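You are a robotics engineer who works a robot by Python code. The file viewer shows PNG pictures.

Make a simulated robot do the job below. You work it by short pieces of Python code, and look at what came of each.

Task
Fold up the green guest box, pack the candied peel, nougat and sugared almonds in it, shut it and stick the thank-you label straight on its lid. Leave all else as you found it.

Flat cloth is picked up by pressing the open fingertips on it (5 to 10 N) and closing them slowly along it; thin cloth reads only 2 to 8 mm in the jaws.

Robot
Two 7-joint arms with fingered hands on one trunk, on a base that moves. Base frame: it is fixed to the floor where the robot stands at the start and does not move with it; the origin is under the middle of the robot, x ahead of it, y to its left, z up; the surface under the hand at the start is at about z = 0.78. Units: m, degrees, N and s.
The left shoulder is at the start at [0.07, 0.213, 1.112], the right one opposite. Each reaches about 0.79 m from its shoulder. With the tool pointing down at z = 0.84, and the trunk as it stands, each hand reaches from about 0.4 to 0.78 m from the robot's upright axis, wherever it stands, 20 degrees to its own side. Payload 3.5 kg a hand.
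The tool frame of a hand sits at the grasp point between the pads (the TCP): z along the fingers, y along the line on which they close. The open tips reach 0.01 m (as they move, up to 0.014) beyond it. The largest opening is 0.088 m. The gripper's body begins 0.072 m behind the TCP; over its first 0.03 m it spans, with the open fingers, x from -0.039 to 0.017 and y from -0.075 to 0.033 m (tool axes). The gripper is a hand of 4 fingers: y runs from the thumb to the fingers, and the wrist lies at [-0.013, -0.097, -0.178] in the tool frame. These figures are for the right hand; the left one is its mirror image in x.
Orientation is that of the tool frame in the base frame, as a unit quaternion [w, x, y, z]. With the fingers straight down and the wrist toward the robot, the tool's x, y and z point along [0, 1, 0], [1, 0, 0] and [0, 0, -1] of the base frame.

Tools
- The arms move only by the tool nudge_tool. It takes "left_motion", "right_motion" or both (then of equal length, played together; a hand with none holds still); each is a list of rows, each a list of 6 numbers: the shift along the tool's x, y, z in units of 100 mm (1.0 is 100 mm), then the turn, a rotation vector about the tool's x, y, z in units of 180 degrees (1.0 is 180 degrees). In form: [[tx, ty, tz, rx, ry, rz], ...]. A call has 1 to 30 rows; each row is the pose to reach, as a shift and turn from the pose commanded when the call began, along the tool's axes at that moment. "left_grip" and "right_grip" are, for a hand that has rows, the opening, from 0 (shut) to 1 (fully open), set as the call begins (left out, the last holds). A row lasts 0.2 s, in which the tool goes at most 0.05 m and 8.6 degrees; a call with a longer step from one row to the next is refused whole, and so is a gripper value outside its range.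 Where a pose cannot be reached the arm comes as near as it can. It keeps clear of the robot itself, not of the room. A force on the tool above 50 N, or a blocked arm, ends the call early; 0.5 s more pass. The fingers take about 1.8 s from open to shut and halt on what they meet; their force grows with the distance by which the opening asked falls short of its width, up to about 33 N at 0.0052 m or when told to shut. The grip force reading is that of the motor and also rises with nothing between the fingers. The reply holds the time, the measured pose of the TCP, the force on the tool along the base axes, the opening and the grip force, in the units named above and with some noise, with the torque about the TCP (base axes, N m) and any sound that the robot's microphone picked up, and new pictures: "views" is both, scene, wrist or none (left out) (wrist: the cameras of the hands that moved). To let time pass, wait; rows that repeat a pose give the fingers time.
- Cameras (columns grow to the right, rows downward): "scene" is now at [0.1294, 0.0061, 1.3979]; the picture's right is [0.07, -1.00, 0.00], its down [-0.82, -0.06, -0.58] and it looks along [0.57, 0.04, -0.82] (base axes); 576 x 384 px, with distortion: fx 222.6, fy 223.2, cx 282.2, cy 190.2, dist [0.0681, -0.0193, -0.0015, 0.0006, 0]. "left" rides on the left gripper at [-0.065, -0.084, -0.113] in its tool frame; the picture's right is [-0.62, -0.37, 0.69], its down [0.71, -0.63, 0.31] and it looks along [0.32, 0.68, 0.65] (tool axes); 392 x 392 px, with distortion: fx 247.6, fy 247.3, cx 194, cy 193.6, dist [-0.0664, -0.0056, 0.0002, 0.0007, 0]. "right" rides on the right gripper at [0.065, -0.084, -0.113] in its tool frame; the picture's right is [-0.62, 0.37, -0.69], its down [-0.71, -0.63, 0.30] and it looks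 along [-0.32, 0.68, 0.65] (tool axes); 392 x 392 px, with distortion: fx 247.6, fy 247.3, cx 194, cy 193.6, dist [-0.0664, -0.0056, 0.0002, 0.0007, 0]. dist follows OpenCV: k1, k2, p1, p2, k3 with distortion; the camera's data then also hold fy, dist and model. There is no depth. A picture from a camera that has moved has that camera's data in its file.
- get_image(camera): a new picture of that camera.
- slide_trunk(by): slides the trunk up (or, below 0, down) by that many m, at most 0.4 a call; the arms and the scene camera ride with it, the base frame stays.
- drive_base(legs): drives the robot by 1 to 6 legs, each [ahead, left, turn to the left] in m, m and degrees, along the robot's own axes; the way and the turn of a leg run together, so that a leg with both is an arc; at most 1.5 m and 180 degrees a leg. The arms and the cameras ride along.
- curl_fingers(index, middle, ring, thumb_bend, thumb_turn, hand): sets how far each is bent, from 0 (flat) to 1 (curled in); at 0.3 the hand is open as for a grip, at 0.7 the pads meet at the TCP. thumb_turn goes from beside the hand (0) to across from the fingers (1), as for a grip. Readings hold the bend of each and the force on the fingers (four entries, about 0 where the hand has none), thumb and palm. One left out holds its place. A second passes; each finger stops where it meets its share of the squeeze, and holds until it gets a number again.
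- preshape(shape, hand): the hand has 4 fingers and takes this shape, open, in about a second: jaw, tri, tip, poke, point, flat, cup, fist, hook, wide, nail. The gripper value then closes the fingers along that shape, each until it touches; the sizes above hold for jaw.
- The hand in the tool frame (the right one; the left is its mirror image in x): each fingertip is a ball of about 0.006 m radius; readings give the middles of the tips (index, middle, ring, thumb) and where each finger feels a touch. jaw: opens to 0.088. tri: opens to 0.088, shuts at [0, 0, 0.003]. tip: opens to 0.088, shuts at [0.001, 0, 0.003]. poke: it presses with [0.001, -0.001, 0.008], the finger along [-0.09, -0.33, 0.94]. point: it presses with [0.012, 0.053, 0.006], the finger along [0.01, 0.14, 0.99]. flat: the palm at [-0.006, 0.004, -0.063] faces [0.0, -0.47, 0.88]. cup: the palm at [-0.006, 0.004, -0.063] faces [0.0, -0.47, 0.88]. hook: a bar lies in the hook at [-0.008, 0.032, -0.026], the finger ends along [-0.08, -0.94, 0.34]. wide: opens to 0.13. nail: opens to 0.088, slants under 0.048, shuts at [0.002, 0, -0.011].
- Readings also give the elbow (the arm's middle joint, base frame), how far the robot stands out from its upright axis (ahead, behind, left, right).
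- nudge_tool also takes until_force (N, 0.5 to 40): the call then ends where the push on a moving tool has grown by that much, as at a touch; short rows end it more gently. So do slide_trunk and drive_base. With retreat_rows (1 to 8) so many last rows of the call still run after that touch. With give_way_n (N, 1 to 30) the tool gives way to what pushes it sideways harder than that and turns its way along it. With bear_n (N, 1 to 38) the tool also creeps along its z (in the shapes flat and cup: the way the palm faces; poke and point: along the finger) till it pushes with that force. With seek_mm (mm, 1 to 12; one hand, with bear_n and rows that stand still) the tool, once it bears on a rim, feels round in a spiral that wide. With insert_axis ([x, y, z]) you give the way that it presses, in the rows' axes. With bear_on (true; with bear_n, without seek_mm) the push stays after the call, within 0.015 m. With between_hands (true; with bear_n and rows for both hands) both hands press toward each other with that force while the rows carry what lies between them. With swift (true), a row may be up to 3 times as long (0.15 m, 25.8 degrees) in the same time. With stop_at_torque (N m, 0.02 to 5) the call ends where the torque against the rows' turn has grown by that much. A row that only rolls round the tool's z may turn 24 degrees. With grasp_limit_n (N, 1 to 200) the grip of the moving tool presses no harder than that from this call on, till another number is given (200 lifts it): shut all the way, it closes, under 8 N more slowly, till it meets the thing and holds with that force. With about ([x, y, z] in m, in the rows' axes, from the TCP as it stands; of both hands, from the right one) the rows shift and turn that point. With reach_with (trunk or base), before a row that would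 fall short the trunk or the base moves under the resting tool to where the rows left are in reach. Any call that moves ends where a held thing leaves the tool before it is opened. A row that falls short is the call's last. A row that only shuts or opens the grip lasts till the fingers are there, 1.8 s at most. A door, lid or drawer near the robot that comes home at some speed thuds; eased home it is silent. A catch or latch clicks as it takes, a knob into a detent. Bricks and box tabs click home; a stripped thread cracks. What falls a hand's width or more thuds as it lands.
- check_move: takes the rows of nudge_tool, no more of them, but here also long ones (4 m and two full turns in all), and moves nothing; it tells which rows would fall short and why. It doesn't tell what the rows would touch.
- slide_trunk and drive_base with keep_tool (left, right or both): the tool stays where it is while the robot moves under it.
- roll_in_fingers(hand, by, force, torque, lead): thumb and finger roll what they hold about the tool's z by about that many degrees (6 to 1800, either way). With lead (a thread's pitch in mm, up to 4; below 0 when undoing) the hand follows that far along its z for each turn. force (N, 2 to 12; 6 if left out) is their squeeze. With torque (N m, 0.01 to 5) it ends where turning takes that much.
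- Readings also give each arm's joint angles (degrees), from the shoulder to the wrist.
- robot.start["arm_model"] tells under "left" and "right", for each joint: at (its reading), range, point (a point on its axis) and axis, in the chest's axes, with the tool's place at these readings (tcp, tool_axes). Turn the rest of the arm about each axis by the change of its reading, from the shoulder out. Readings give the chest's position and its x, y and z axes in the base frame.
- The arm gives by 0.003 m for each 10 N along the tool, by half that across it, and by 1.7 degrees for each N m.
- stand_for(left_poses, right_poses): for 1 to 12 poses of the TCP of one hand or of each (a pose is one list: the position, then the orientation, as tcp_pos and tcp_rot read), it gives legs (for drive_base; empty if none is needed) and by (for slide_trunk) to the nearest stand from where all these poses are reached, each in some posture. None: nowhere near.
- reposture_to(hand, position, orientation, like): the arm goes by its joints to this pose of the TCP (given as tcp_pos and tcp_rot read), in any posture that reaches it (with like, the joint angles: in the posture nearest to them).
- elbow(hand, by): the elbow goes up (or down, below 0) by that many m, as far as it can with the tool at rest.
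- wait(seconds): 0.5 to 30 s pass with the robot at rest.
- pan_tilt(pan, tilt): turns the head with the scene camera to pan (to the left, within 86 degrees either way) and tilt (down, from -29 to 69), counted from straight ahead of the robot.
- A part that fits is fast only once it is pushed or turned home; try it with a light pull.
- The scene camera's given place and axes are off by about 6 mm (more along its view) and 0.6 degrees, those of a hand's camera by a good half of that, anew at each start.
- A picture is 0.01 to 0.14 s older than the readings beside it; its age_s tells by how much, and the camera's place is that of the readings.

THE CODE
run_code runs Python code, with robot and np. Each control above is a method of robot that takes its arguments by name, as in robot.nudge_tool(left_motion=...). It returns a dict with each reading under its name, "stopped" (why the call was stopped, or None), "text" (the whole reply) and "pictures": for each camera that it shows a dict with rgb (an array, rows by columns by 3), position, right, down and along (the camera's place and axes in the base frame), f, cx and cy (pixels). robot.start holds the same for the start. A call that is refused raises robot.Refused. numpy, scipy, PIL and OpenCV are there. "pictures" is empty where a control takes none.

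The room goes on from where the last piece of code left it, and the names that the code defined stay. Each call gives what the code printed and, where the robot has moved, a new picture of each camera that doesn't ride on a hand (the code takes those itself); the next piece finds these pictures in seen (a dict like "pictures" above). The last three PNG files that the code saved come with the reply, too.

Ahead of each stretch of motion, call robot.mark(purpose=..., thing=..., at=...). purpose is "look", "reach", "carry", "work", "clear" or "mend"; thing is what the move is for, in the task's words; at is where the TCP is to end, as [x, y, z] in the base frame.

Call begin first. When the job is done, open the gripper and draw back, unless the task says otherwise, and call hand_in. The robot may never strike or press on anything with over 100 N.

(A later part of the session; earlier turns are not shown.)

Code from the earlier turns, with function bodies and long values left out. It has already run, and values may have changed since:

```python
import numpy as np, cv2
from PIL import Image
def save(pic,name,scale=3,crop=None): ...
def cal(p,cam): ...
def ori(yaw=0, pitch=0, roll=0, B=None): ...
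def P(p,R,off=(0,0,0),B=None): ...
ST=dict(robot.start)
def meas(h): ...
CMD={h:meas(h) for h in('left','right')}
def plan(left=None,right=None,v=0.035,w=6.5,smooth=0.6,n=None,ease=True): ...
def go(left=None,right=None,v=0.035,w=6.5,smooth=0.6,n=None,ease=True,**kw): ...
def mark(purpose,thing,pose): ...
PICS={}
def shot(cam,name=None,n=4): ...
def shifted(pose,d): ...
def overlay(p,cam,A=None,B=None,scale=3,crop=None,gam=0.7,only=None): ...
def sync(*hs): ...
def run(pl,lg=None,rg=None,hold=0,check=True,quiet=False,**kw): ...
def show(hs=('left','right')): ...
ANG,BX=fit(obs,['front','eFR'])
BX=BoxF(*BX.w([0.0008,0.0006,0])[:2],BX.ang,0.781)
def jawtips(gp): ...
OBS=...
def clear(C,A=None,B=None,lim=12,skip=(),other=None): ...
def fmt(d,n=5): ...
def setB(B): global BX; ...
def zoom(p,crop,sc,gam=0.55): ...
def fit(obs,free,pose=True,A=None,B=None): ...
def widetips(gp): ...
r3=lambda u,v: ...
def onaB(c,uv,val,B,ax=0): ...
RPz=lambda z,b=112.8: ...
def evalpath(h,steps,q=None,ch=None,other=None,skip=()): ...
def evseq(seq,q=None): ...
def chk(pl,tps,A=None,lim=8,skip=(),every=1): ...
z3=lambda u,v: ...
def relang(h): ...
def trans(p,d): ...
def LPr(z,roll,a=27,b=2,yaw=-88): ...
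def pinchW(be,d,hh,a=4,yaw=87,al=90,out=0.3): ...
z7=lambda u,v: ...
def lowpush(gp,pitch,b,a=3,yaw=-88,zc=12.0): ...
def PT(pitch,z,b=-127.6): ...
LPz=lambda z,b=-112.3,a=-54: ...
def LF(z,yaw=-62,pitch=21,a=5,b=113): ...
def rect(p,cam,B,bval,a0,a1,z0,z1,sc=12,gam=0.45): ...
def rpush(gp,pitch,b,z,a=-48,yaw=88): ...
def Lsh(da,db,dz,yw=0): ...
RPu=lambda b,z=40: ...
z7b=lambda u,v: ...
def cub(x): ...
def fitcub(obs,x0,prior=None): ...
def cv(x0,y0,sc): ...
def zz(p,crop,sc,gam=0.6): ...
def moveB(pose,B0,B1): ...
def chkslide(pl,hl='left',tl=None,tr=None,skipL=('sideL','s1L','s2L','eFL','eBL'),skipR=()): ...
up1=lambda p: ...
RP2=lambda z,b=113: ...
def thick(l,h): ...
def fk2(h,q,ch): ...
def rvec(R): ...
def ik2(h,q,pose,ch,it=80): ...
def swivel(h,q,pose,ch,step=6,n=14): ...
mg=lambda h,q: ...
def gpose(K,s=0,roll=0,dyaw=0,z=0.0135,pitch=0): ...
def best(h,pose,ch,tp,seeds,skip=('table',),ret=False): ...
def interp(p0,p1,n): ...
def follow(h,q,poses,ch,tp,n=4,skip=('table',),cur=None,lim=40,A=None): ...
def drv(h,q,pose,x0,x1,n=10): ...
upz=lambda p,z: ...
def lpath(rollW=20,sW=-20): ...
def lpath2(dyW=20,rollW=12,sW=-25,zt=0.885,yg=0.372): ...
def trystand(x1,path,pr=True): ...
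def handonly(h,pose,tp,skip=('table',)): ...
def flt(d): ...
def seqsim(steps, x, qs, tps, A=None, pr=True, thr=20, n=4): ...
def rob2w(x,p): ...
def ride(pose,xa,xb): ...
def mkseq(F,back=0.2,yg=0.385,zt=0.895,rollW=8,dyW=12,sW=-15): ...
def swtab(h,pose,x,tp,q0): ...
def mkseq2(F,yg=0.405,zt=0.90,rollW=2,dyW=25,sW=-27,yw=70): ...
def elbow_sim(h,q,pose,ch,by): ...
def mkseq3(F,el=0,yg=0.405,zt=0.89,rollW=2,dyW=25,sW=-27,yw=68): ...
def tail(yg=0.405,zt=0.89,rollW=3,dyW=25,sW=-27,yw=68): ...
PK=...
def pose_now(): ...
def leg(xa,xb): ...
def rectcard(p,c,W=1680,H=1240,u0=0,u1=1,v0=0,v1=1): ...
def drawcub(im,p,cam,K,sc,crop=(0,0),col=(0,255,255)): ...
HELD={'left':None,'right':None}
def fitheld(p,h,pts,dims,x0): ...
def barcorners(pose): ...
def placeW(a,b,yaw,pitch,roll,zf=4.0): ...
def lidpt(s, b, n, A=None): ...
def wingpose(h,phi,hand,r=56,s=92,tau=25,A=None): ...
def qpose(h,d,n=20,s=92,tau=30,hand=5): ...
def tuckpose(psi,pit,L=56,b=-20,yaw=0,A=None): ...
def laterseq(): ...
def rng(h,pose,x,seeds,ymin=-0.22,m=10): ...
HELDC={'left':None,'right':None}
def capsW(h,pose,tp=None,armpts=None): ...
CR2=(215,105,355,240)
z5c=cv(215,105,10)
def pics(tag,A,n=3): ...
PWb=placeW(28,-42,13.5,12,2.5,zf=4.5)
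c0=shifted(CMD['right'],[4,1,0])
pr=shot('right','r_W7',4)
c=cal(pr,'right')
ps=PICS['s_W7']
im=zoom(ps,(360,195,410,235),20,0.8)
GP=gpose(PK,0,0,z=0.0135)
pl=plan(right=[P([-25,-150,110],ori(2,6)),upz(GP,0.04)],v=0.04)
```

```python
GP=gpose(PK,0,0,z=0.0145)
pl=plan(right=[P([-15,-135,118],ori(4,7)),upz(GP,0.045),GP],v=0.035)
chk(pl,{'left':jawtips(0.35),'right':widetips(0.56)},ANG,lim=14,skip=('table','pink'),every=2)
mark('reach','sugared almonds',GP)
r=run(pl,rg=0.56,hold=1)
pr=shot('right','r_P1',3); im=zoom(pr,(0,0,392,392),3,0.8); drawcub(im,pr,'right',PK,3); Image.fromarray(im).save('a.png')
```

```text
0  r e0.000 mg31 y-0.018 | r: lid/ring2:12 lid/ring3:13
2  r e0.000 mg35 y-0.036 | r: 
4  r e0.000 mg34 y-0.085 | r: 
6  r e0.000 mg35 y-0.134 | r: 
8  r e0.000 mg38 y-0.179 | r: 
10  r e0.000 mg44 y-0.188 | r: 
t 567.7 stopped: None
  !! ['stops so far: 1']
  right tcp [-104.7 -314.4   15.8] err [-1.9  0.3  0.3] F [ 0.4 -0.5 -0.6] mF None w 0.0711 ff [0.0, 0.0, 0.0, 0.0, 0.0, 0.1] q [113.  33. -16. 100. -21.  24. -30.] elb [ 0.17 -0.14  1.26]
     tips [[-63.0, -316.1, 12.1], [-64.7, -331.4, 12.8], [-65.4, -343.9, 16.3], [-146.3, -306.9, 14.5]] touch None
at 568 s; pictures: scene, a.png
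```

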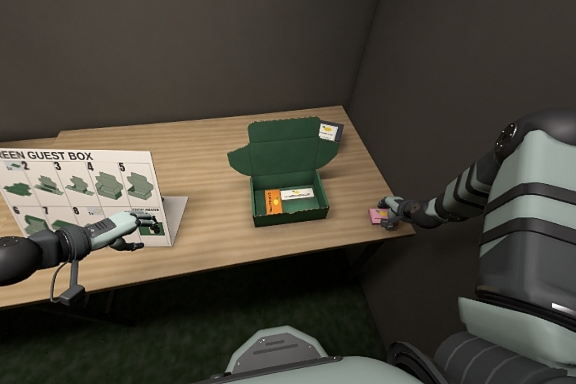

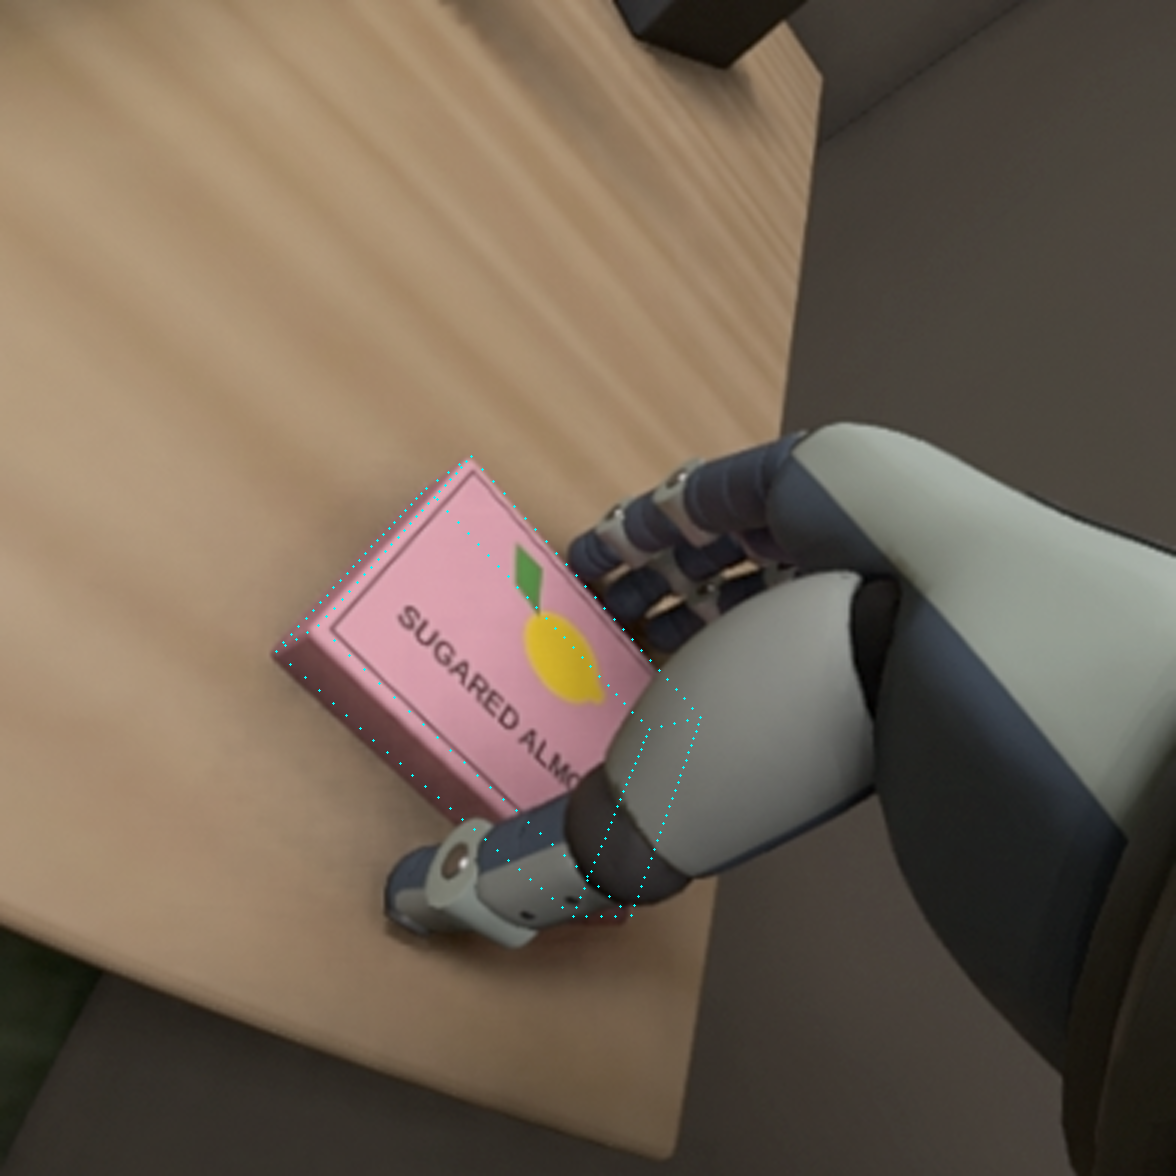

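```python
c0=shifted(CMD['right'],[1.5,0,-2.3])
r=run({'right':[c0]*9},rg=0.0,grasp_limit_n=14)
pr=shot('right','r_P2',3); save(pr,'a.png',3)
```

```text
t 569.9 stopped: None
  !! ['stops so far: 1']
  right tcp [-101.1 -314.7   13.1] err [ 0.2 -0.  -0.1] F [-0.5 -0.2  0.5] mF [-0.18 -0.14 -0.08] w 0.0495 ff [8.1, 2.9, 2.1, 0.0, 13.1, 0.0] q [112.  33. -16. 100. -21.  24. -29.] elb [ 0.18 -0.14  1.26]
     tips [[-70.5, -314.8, 10.1], [-71.9, -328.3, 9.4], [-74.6, -342.5, 12.4], [-132.6, -308.8, 10.7]] touch [[-73.5, -314.7, 10.0], [-77.0, -327.7, 10.2], [-79.6, -341.3, 12.3], [-128.7, -308.9, 10.3]]
at 570 s; pictures: scene, a.png
```

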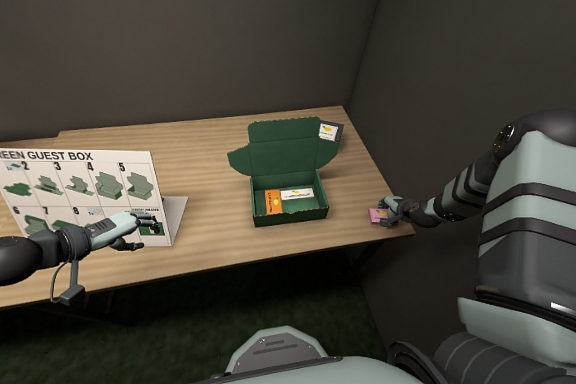

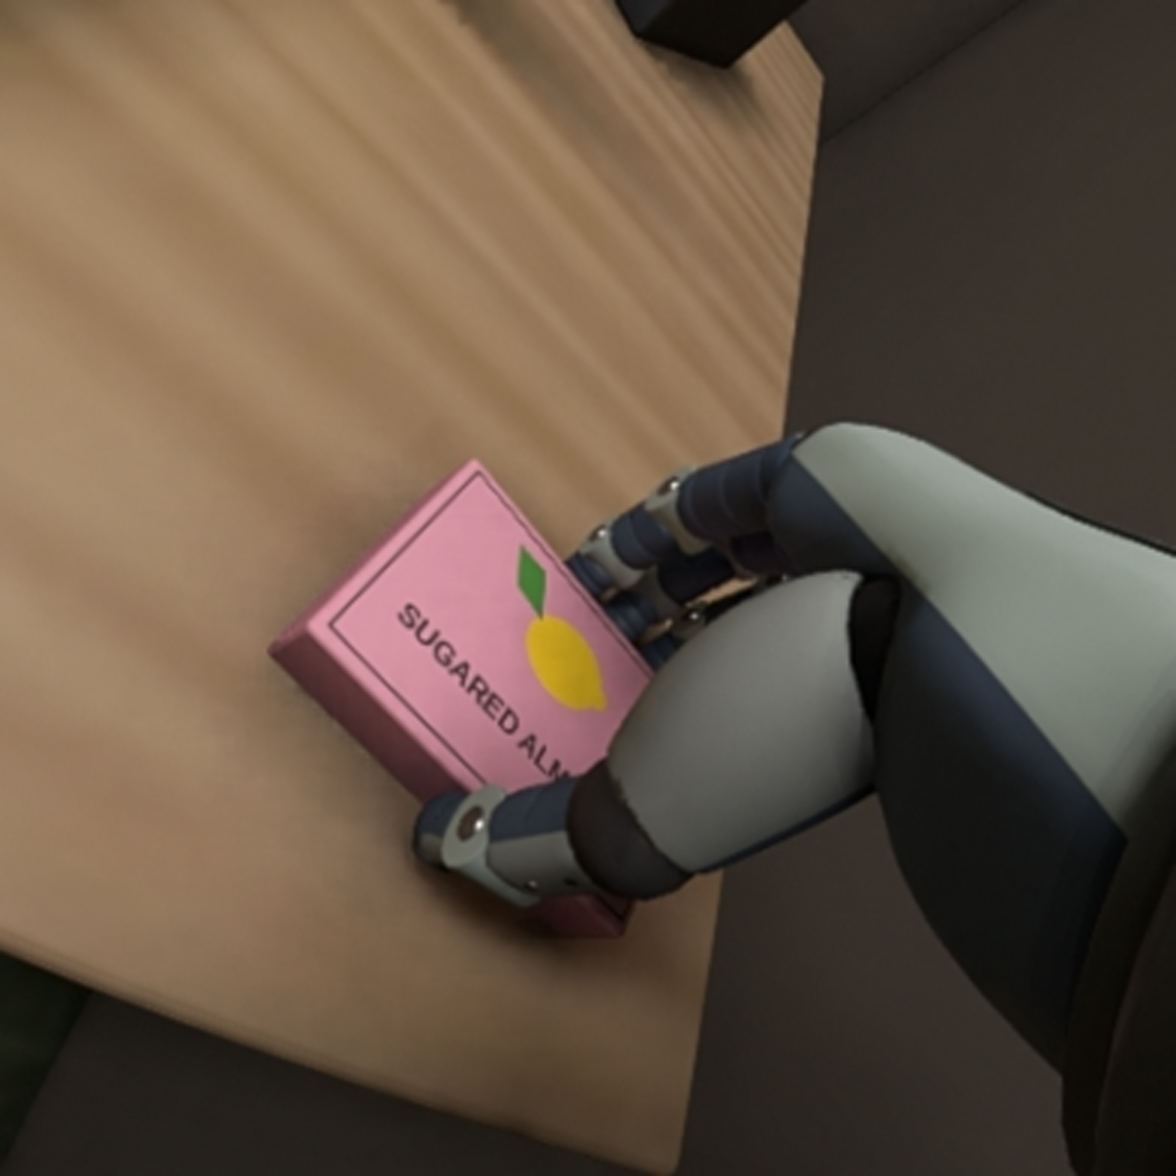

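```python
OBS.pop('pink')
HELD['right']=((-42,42),(-28,26),3.5,8.5)
TPP=np.array(ST['right_fingertips'])*1000; print(TPP)
PP=P([-31.5,-35,16.3],ori(-1,0))
pl=plan(right=[upz(CMD['right'],0.05),P([-50,-190,108],ori(-3,0)),P([-26,-60,108],ori(-1,0)),shifted(PP,[3,0,70]),shifted(PP,[0,0,20])],v=0.035,smooth=0.45)
chk(pl,{'left':jawtips(0.35),'right':TPP},ANG,lim=16,skip=('table',))
evalpath('right',[(PP,TPP,ANG,'P'),(shifted(PP,[19,0,0]),TPP,ANG,'P2')],skip=('base','table'))
```

```text
[[  4.9  30.2   3. ]
 [ -8.6  31.    3.6]
 [-23.1  30.6   0.6]
 [  0.7 -32.1   2.5]]
0  r e0.000 mg42 y-0.187 | r: 
1  r e0.000 mg38 y-0.181 | r: 
2  r e0.000 mg35 y-0.157 | r: 
3  r e0.000 mg34 y-0.130 | r: 
4  r e0.000 mg33 y-0.102 | r: 
5  r e0.000 mg33 y-0.073 | r: 
6  r e0.000 mg33 y-0.041 | r: 
7  r e0.000 mg30 y-0.012 | r: s1R/held:15
8  r e0.000 mg26 y0.011 | r: s1R/held:15
9  r e0.000 mg22 y0.033 | r: 
10  r e0.000 mg18 y0.051 | r: front/th3:14
11  r e0.000 mg17 y0.055 | r: front/th2:8 front/th3:10 front/th1:15
12  r e0.000 mg17 y0.056 | r: front/th2:6 front/th3:8 front/th1:11 front/thenar:14
P e0.0000 mg 24 [107   1  17  96  18  26   1] ymin 0.025 front/th2:6 front/th3:7 front/th1:10
P2 e0.0000 mg 24 [106   1  17  92  17  23   0] ymin 0.026
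at 570 s; pictures: none, as the robot has not moved
```

```python
mark('carry','sugared almonds',shifted(PP,[18,0,0]))
r=run(pl,hold=1)
pr=shot('right','r_P3',3); Image.fromarray(overlay(pr,'right',ANG,BX,3)).save('b.png')
```

```text
t 573.6 stopped: None
  !! ['stops so far: 1']
  right tcp [-30.6 -35.6  37.7] err [ 0.9 -0.6  1.4] F [-1.  -0.5 -0.4] mF None w 0.0491 ff [8.1, 3.2, 1.9, 0.0, 13.2, 0.0] q [112.  -5.  10. 100.  12.  24.   8.] elb [0.23 0.05 1.28]
     tips [[-0.3, -31.4, 34.6], [0.2, -44.9, 34.0], [-0.1, -58.1, 37.4], [-62.6, -34.9, 34.5]] touch [[-3.0, -31.7, 34.5], [-4.0, -45.1, 34.8], [-4.8, -57.8, 38.0], [-59.0, -35.4, 34.5]]
at 574 s; pictures: scene, b.png
```

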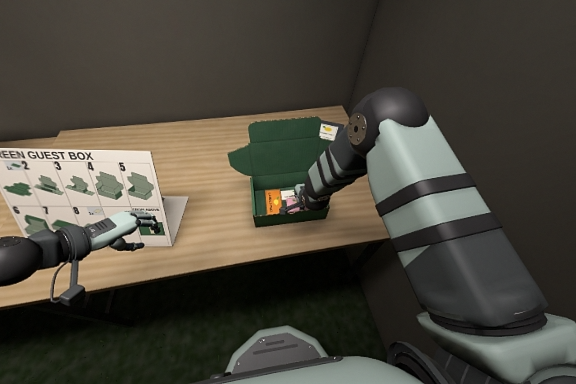

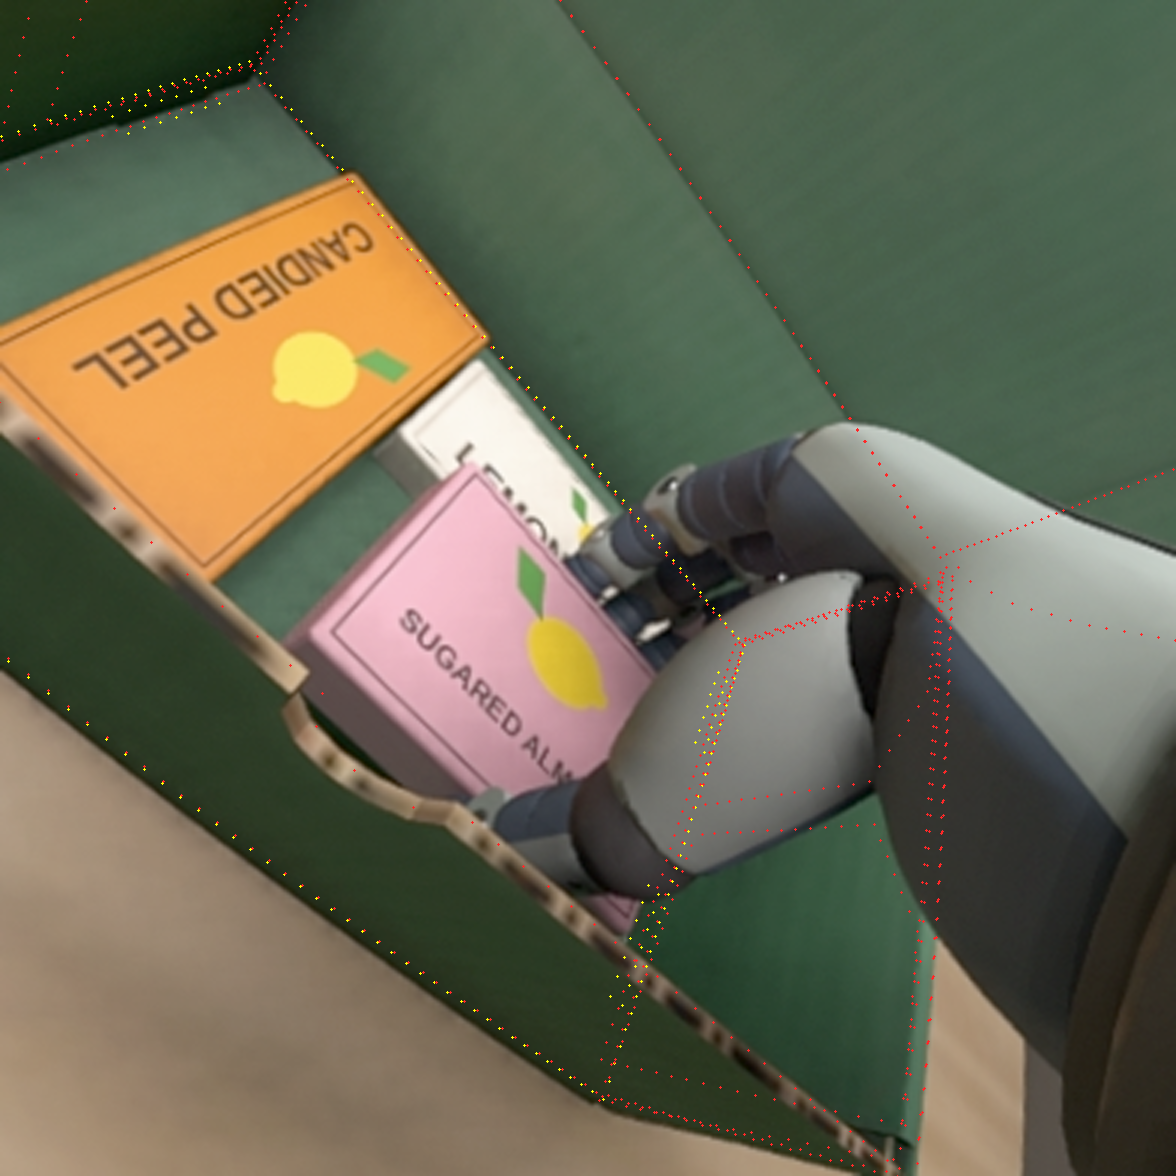

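```python
P1=shifted(PP,[-1,0,0.3]); P2=shifted(PP,[18,0,-0.5])
pl=plan(right=[P1,P2],v=0.01,smooth=0.15)
r=run(pl,hold=1)
pr=shot('right','r_P4',3); Image.fromarray(overlay(pr,'right',ANG,BX,3)).save('b.png')
```

```text
t 574.9 stopped: None
  !! ['stops so far: 1']
  right tcp [-13.8 -36.   19.9] err [-0.3 -1.   4.1] F [-1.8  0.1  1.5] mF None w 0.0492 ff [8.1, 6.9, 1.5, 0.0, 13.9, 0.0] q [108.  -5.   9.  93.  12.  22.   7.] elb [0.23 0.05 1.25]
     tips [[16.5, -31.8, 17.0], [16.0, -45.1, 17.0], [15.5, -58.2, 19.9], [-45.5, -33.9, 16.8]] touch [[13.3, -31.6, 16.8], [17.6, -45.4, 17.3], [12.3, -58.6, 20.2], [-42.0, -34.1, 17.2]]
at 575 s; pictures: scene, b.png
```

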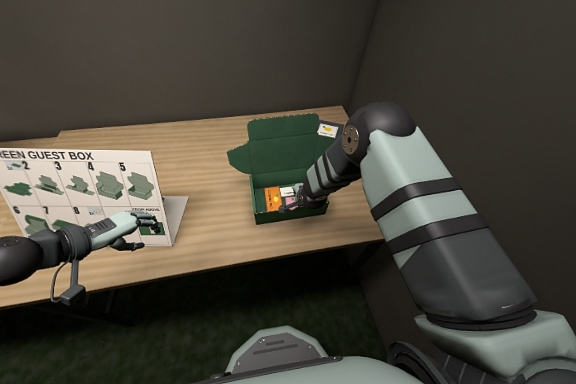

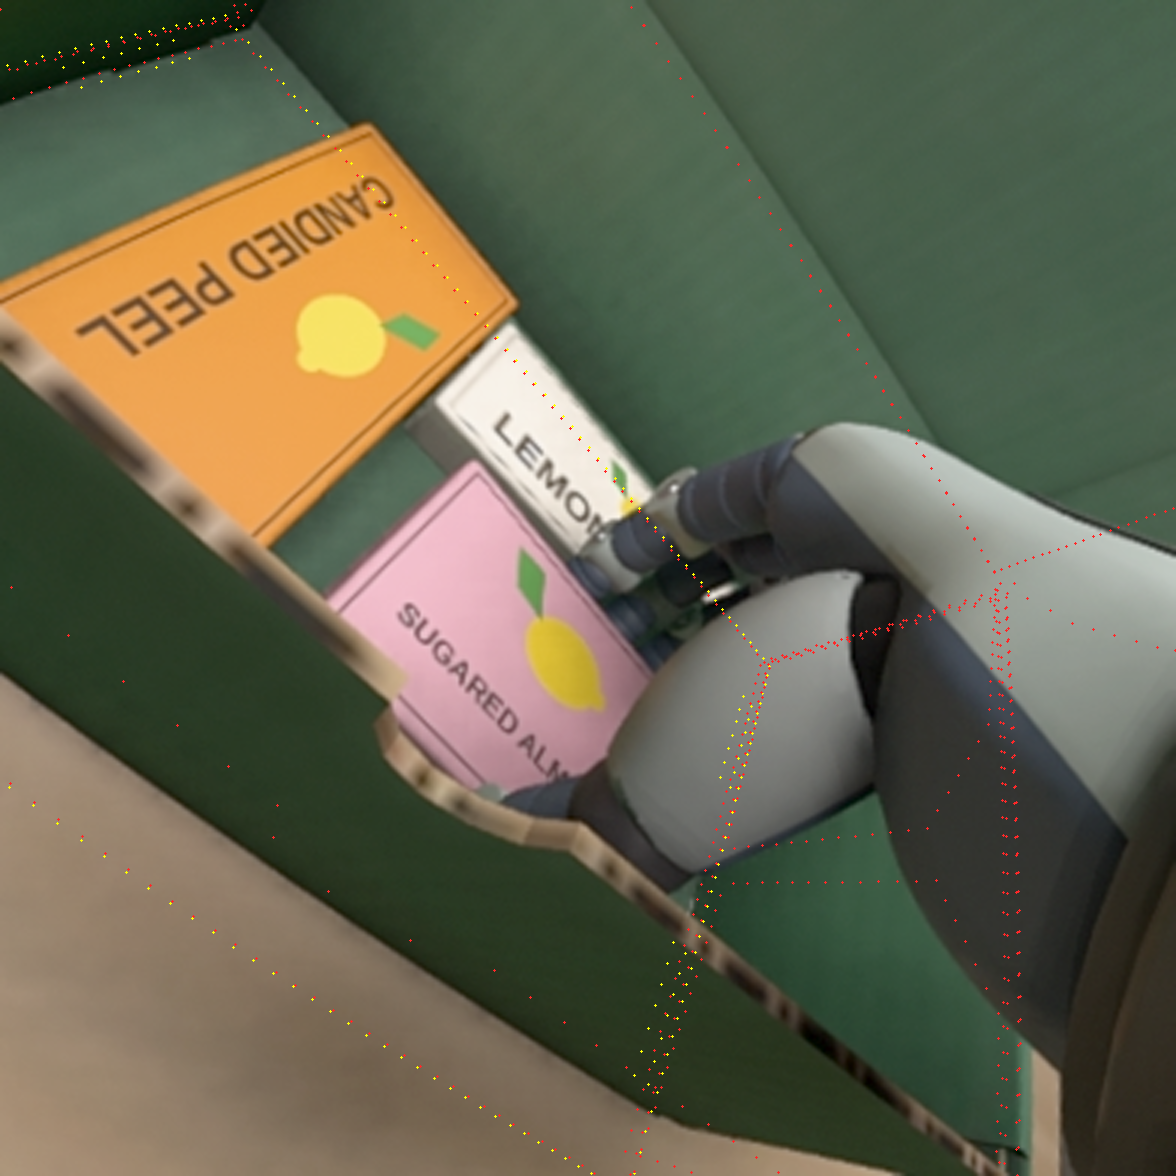

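```python
ps=shot('scene','s_P4',6); Image.fromarray(overlay(ps,'scene',ANG,BX,10,CR2)).save('a.png')
```

```text
at 575 s; pictures: a.png
```

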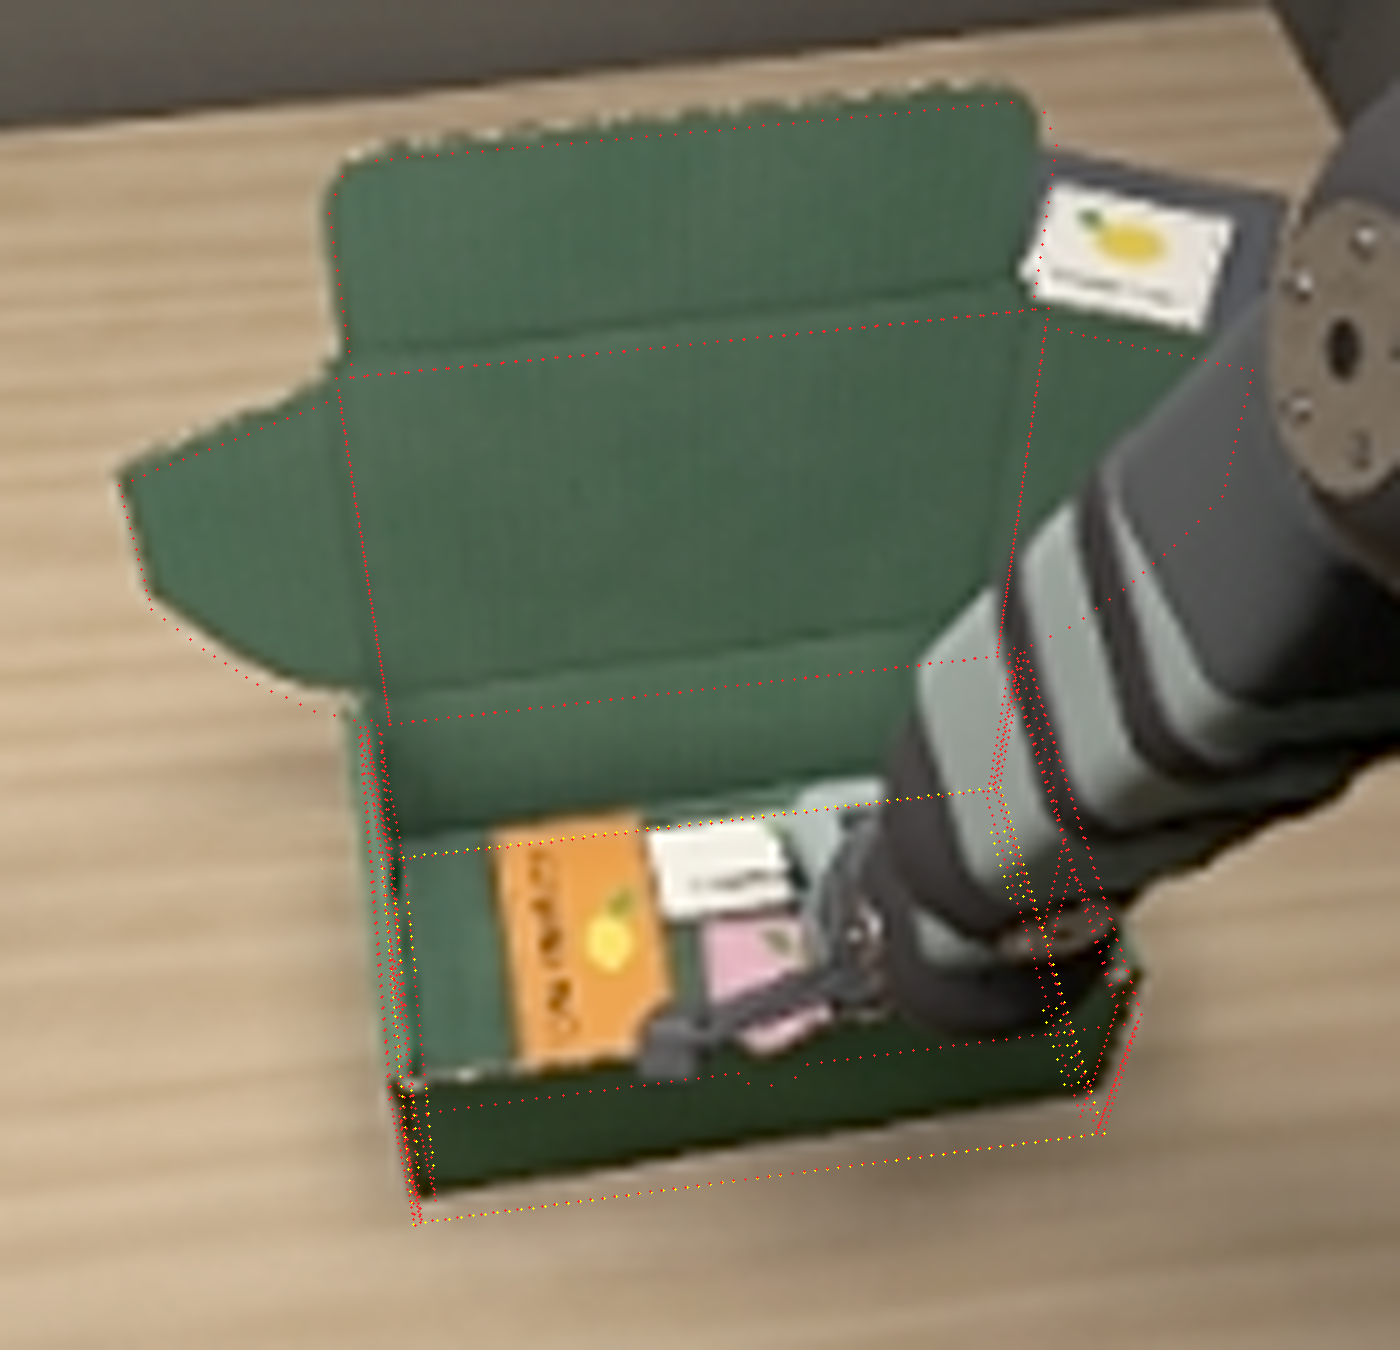

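```python
pr=PICS['r_P4']
obs=[(ps,'scene','base',(-78.5,-121.5,0),z5c(1097,1093)),(ps,'scene','base',(-78.5,121.5,0),z5c(412,1200)),(ps,'scene','wingL',(274,179),z5c(115,470)),(ps,'scene','lid',(305,109),z5c(332,358)),(ps,'scene','lid',(305,-109),z5c(1030,281)),(ps,'scene','front',(-155,-117.5),z5c(1128,974)),(ps,'scene','front',(-155,117.5),z5c(402,1086)),(pr,'right','base',(-78.5,-119,0),r3(682,1124))]
A2,B2=fit(obs,['lid']); setB(B2); ANG.update(A2); show(['right'])
c=cal(pr,'right'); print([onaB(c,r3(*uv),17.3,BX,2).round(1) for uv in[(433,396),(512,324),(372,122),(518,303)]])
HELD['right']=None
th=np.array([0,-34,2.5])
TPo=widetips(0.45)
for dA,pit,zt in((0,0,12),(3,8,12),(8,14,12),(13,16,12),(15,16,12)):
    pose=P([-65+dA,-35,zt],ori(-2,pit),th); print(dA,pit,(BX.b(np.array([pose[0]+pose[1]@t/1000 for t in TPo]))*1000).round(1)[[1,3]].tolist(),fmt(flt(clear(capsW('right',pose,TPo),ANG,None,12,('table','base'))),4))
```

```text
fit {'lid': -3.6} dpose [13.5 -6.4  2.9] res [2.5 2.6 1.2 1.  1.3 2.3 2.9 4. ]
t 574.9 stopped: None
  !! ['stops so far: 1']
  right tcp [-28.7 -28.2  19.9] err [-0.3 -1.   4.1] F [-1.8  0.2  1.5] mF None w 0.0492 ff [8.1, 6.9, 1.5, 0.0, 13.9, 0.0] q [108.  -5.   9.  93.  12.  22.   7.] elb [0.23 0.05 1.25]
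     tips [[1.8, -25.6, 17.0], [0.6, -38.8, 17.0], [-0.6, -51.9, 19.9], [-60.3, -24.5, 16.8]] touch [[-1.5, -25.1, 16.8], [2.2, -39.1, 17.3], [-3.7, -52.1, 20.2], [-56.8, -24.9, 17.2]]
[array([12.9, 25.4, 17.3]), array([52.4, 22.7, 17.3]), array([64. , 79.3, 17.3]), array([60.5, 25.1, 17.3])]
0 0 [[4.6, -46.7, 10.9], [-66.2, -35.0, 11.5]] front/th2:3 front/th3:4 front/th1:9
3 8 [[7.1, -46.7, 20.6], [-63.2, -35.0, 11.3]] front/th2:4 front/th1:7 front/th3:7 front/thenar:9
8 14 [[10.8, -46.7, 27.9], [-58.1, -35.0, 11.2]] front/th1:8 front/th2:8 front/thenar:8 front/th3:11
13 16 [[15.2, -46.7, 30.2], [-53.1, -35.0, 11.2]] front/th1:11 front/thenar:11
15 16 [[17.2, -46.7, 30.2], [-51.1, -35.0, 11.2]]
at 575 s; pictures: none, as the robot has not moved
```

```python
A2,B2=fit(obs[:-1],['lid','front']); setB(B2); ANG.update(A2)
Image.fromarray(overlay(ps,'scene',ANG,BX,10,CR2)).save('a.png'); Image.fromarray(overlay(pr,'right',ANG,BX,3)).save('b.png')
print(BX.o,BX.ang); show(['right'])
```

```text
fit {'lid': -2.1, 'front': 86.8} dpose [ 1.7  6.2 -1.4] res [0.3 0.1 0.2 0.4 0.2 0.2 0.3]
[0.46417136 0.12787022 0.78      ] -0.20521245770844732
t 574.9 stopped: None
  !! ['stops so far: 1']
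  right tcp [-29.5 -35.2  19.9] err [-0.3 -1.   4.1] F [-1.8  0.2  1.5] mF None w 0.0492 ff [8.1, 6.9, 1.5, 0.0, 13.9, 0.0] q [108.  -5.   9.  93.  12.  22.   7.] elb [0.23 0.05 1.25]
     tips [[0.9, -31.8, 17.0], [0.0, -45.1, 17.0], [-0.9, -58.1, 19.9], [-61.2, -32.3, 16.8]] touch [[-2.4, -31.4, 16.8], [1.6, -45.3, 17.3], [-4.0, -58.5, 20.2], [-57.7, -32.7, 17.2]]
at 575 s; pictures: a.png, b.png
```

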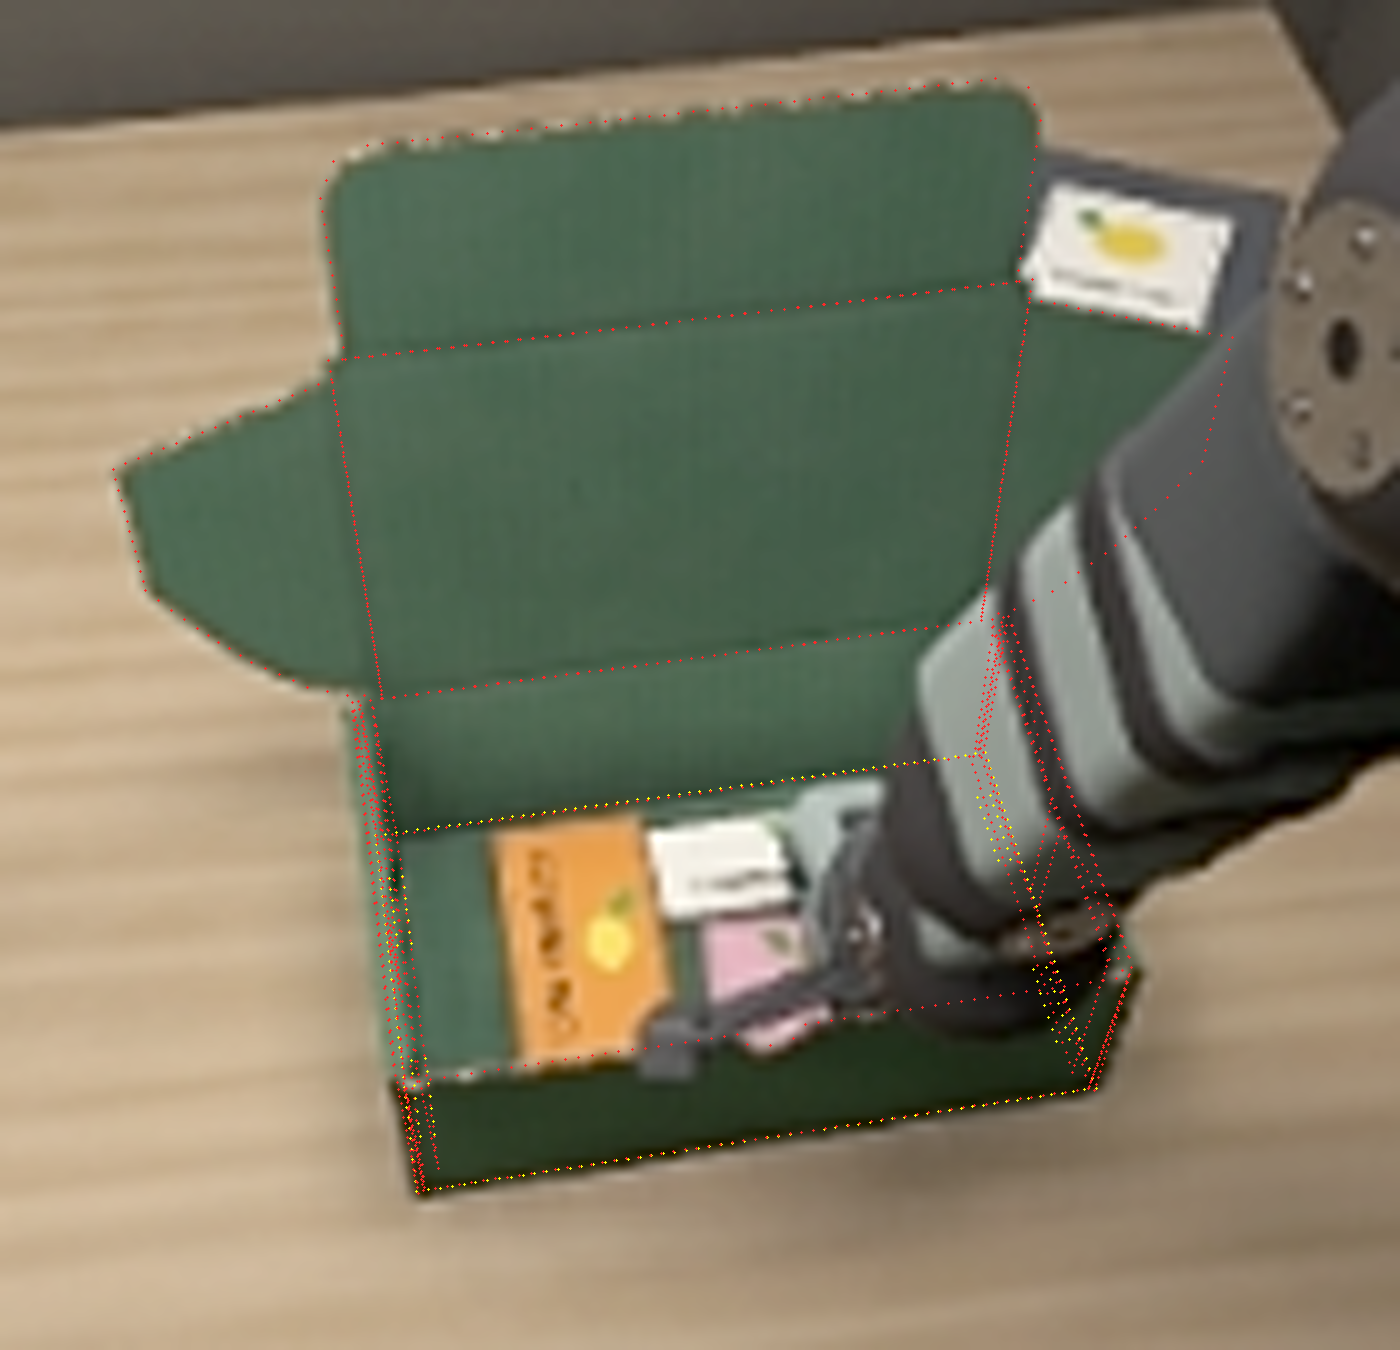

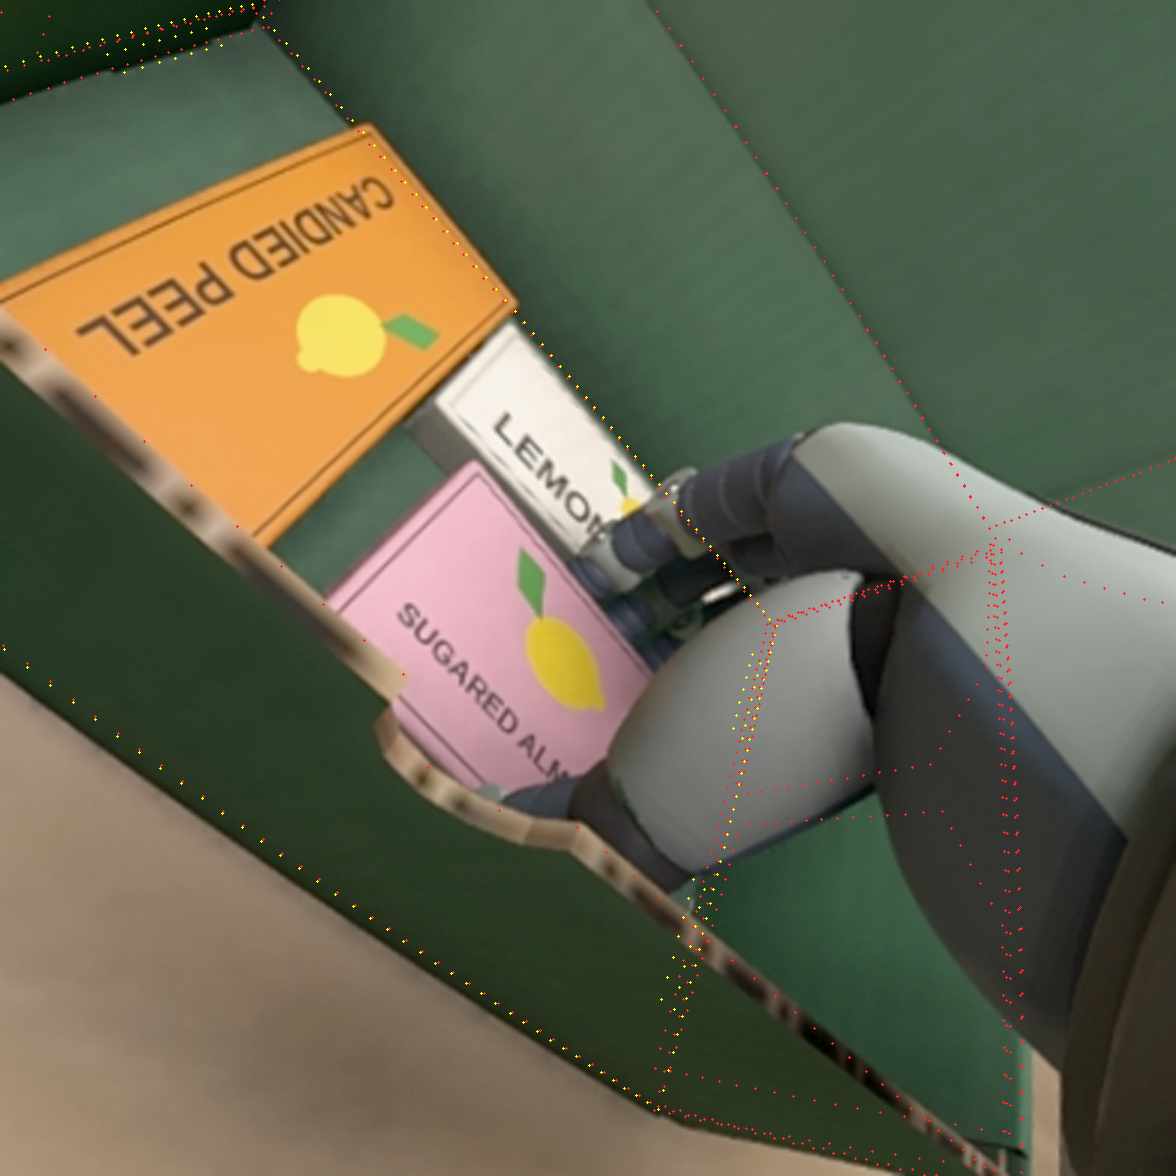

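```python
T_=lambda a,z,pit:P([a,-33,z],ori(-1.5,pit),th)
rows=[T_(-63,16,1),T_(-63,16,2),T_(-63,15,8),T_(-61,13,14),T_(-57,12.5,16),T_(-52,12.5,16),T_(-52,12.5,16),T_(-54,22,16),T_(-50,50,14),T_(-45,80,12),T_(-42,100,12)]
pl={'right':rows}; chk(pl,{'left':jawtips(0.35),'right':widetips(0.45)},ANG,lim=10,skip=('table','base'))
mark('clear','sugared almonds',rows[-1])
r=run(pl,rg=0.45)
ps=shot('scene','s_P5',4); pr=shot('right','r_P5',3)
Image.fromarray(overlay(ps,'scene',ANG,BX,10,CR2)).save('a.png'); Image.fromarray(overlay(pr,'right',ANG,BX,3)).save('b.png')
```

```text
0  r e0.000 mg17 y0.055 | r: front/th2:6 front/th3:7
1  r e0.000 mg17 y0.055 | r: front/th2:5 front/th3:7
2  r e0.000 mg17 y0.058 | r: front/th2:4 front/th1:6 front/th3:7 front/thenar:8
3  r e0.000 mg16 y0.061 | r: front/th1:4 front/th2:4 front/thenar:5 front/th3:7
4  r e0.000 mg16 y0.061 | r: front/th1:6 front/thenar:7 front/th2:8
5  r e0.000 mg16 y0.061 | r: 
6  r e0.000 mg16 y0.061 | r: 
7  r e0.000 mg16 y0.061 | r: 
8  r e0.000 mg17 y0.059 | r: 
9  r e0.000 mg17 y0.057 | r: 
10  r e0.000 mg18 y0.056 | r: 
t 577.6 stopped: None
  !! ['stops so far: 1']
  right tcp [ -8.4 -35.3 112.3] err [ 0.8 -1.4  2.8] F [0.8 0.3 0.5] mF None w 0.0586 ff [0.0, 0.0, 0.0, 0.1, 0.0, 0.1] q [121.  -4.  11. 105.  14.  32.   8.] elb [0.21 0.05 1.32]
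     tips [[27.4, -31.1, 116.1], [26.3, -46.4, 116.3], [25.1, -59.0, 119.6], [-43.3, -33.4, 102.9]] touch None
at 578 s; pictures: scene, a.png, b.png
```

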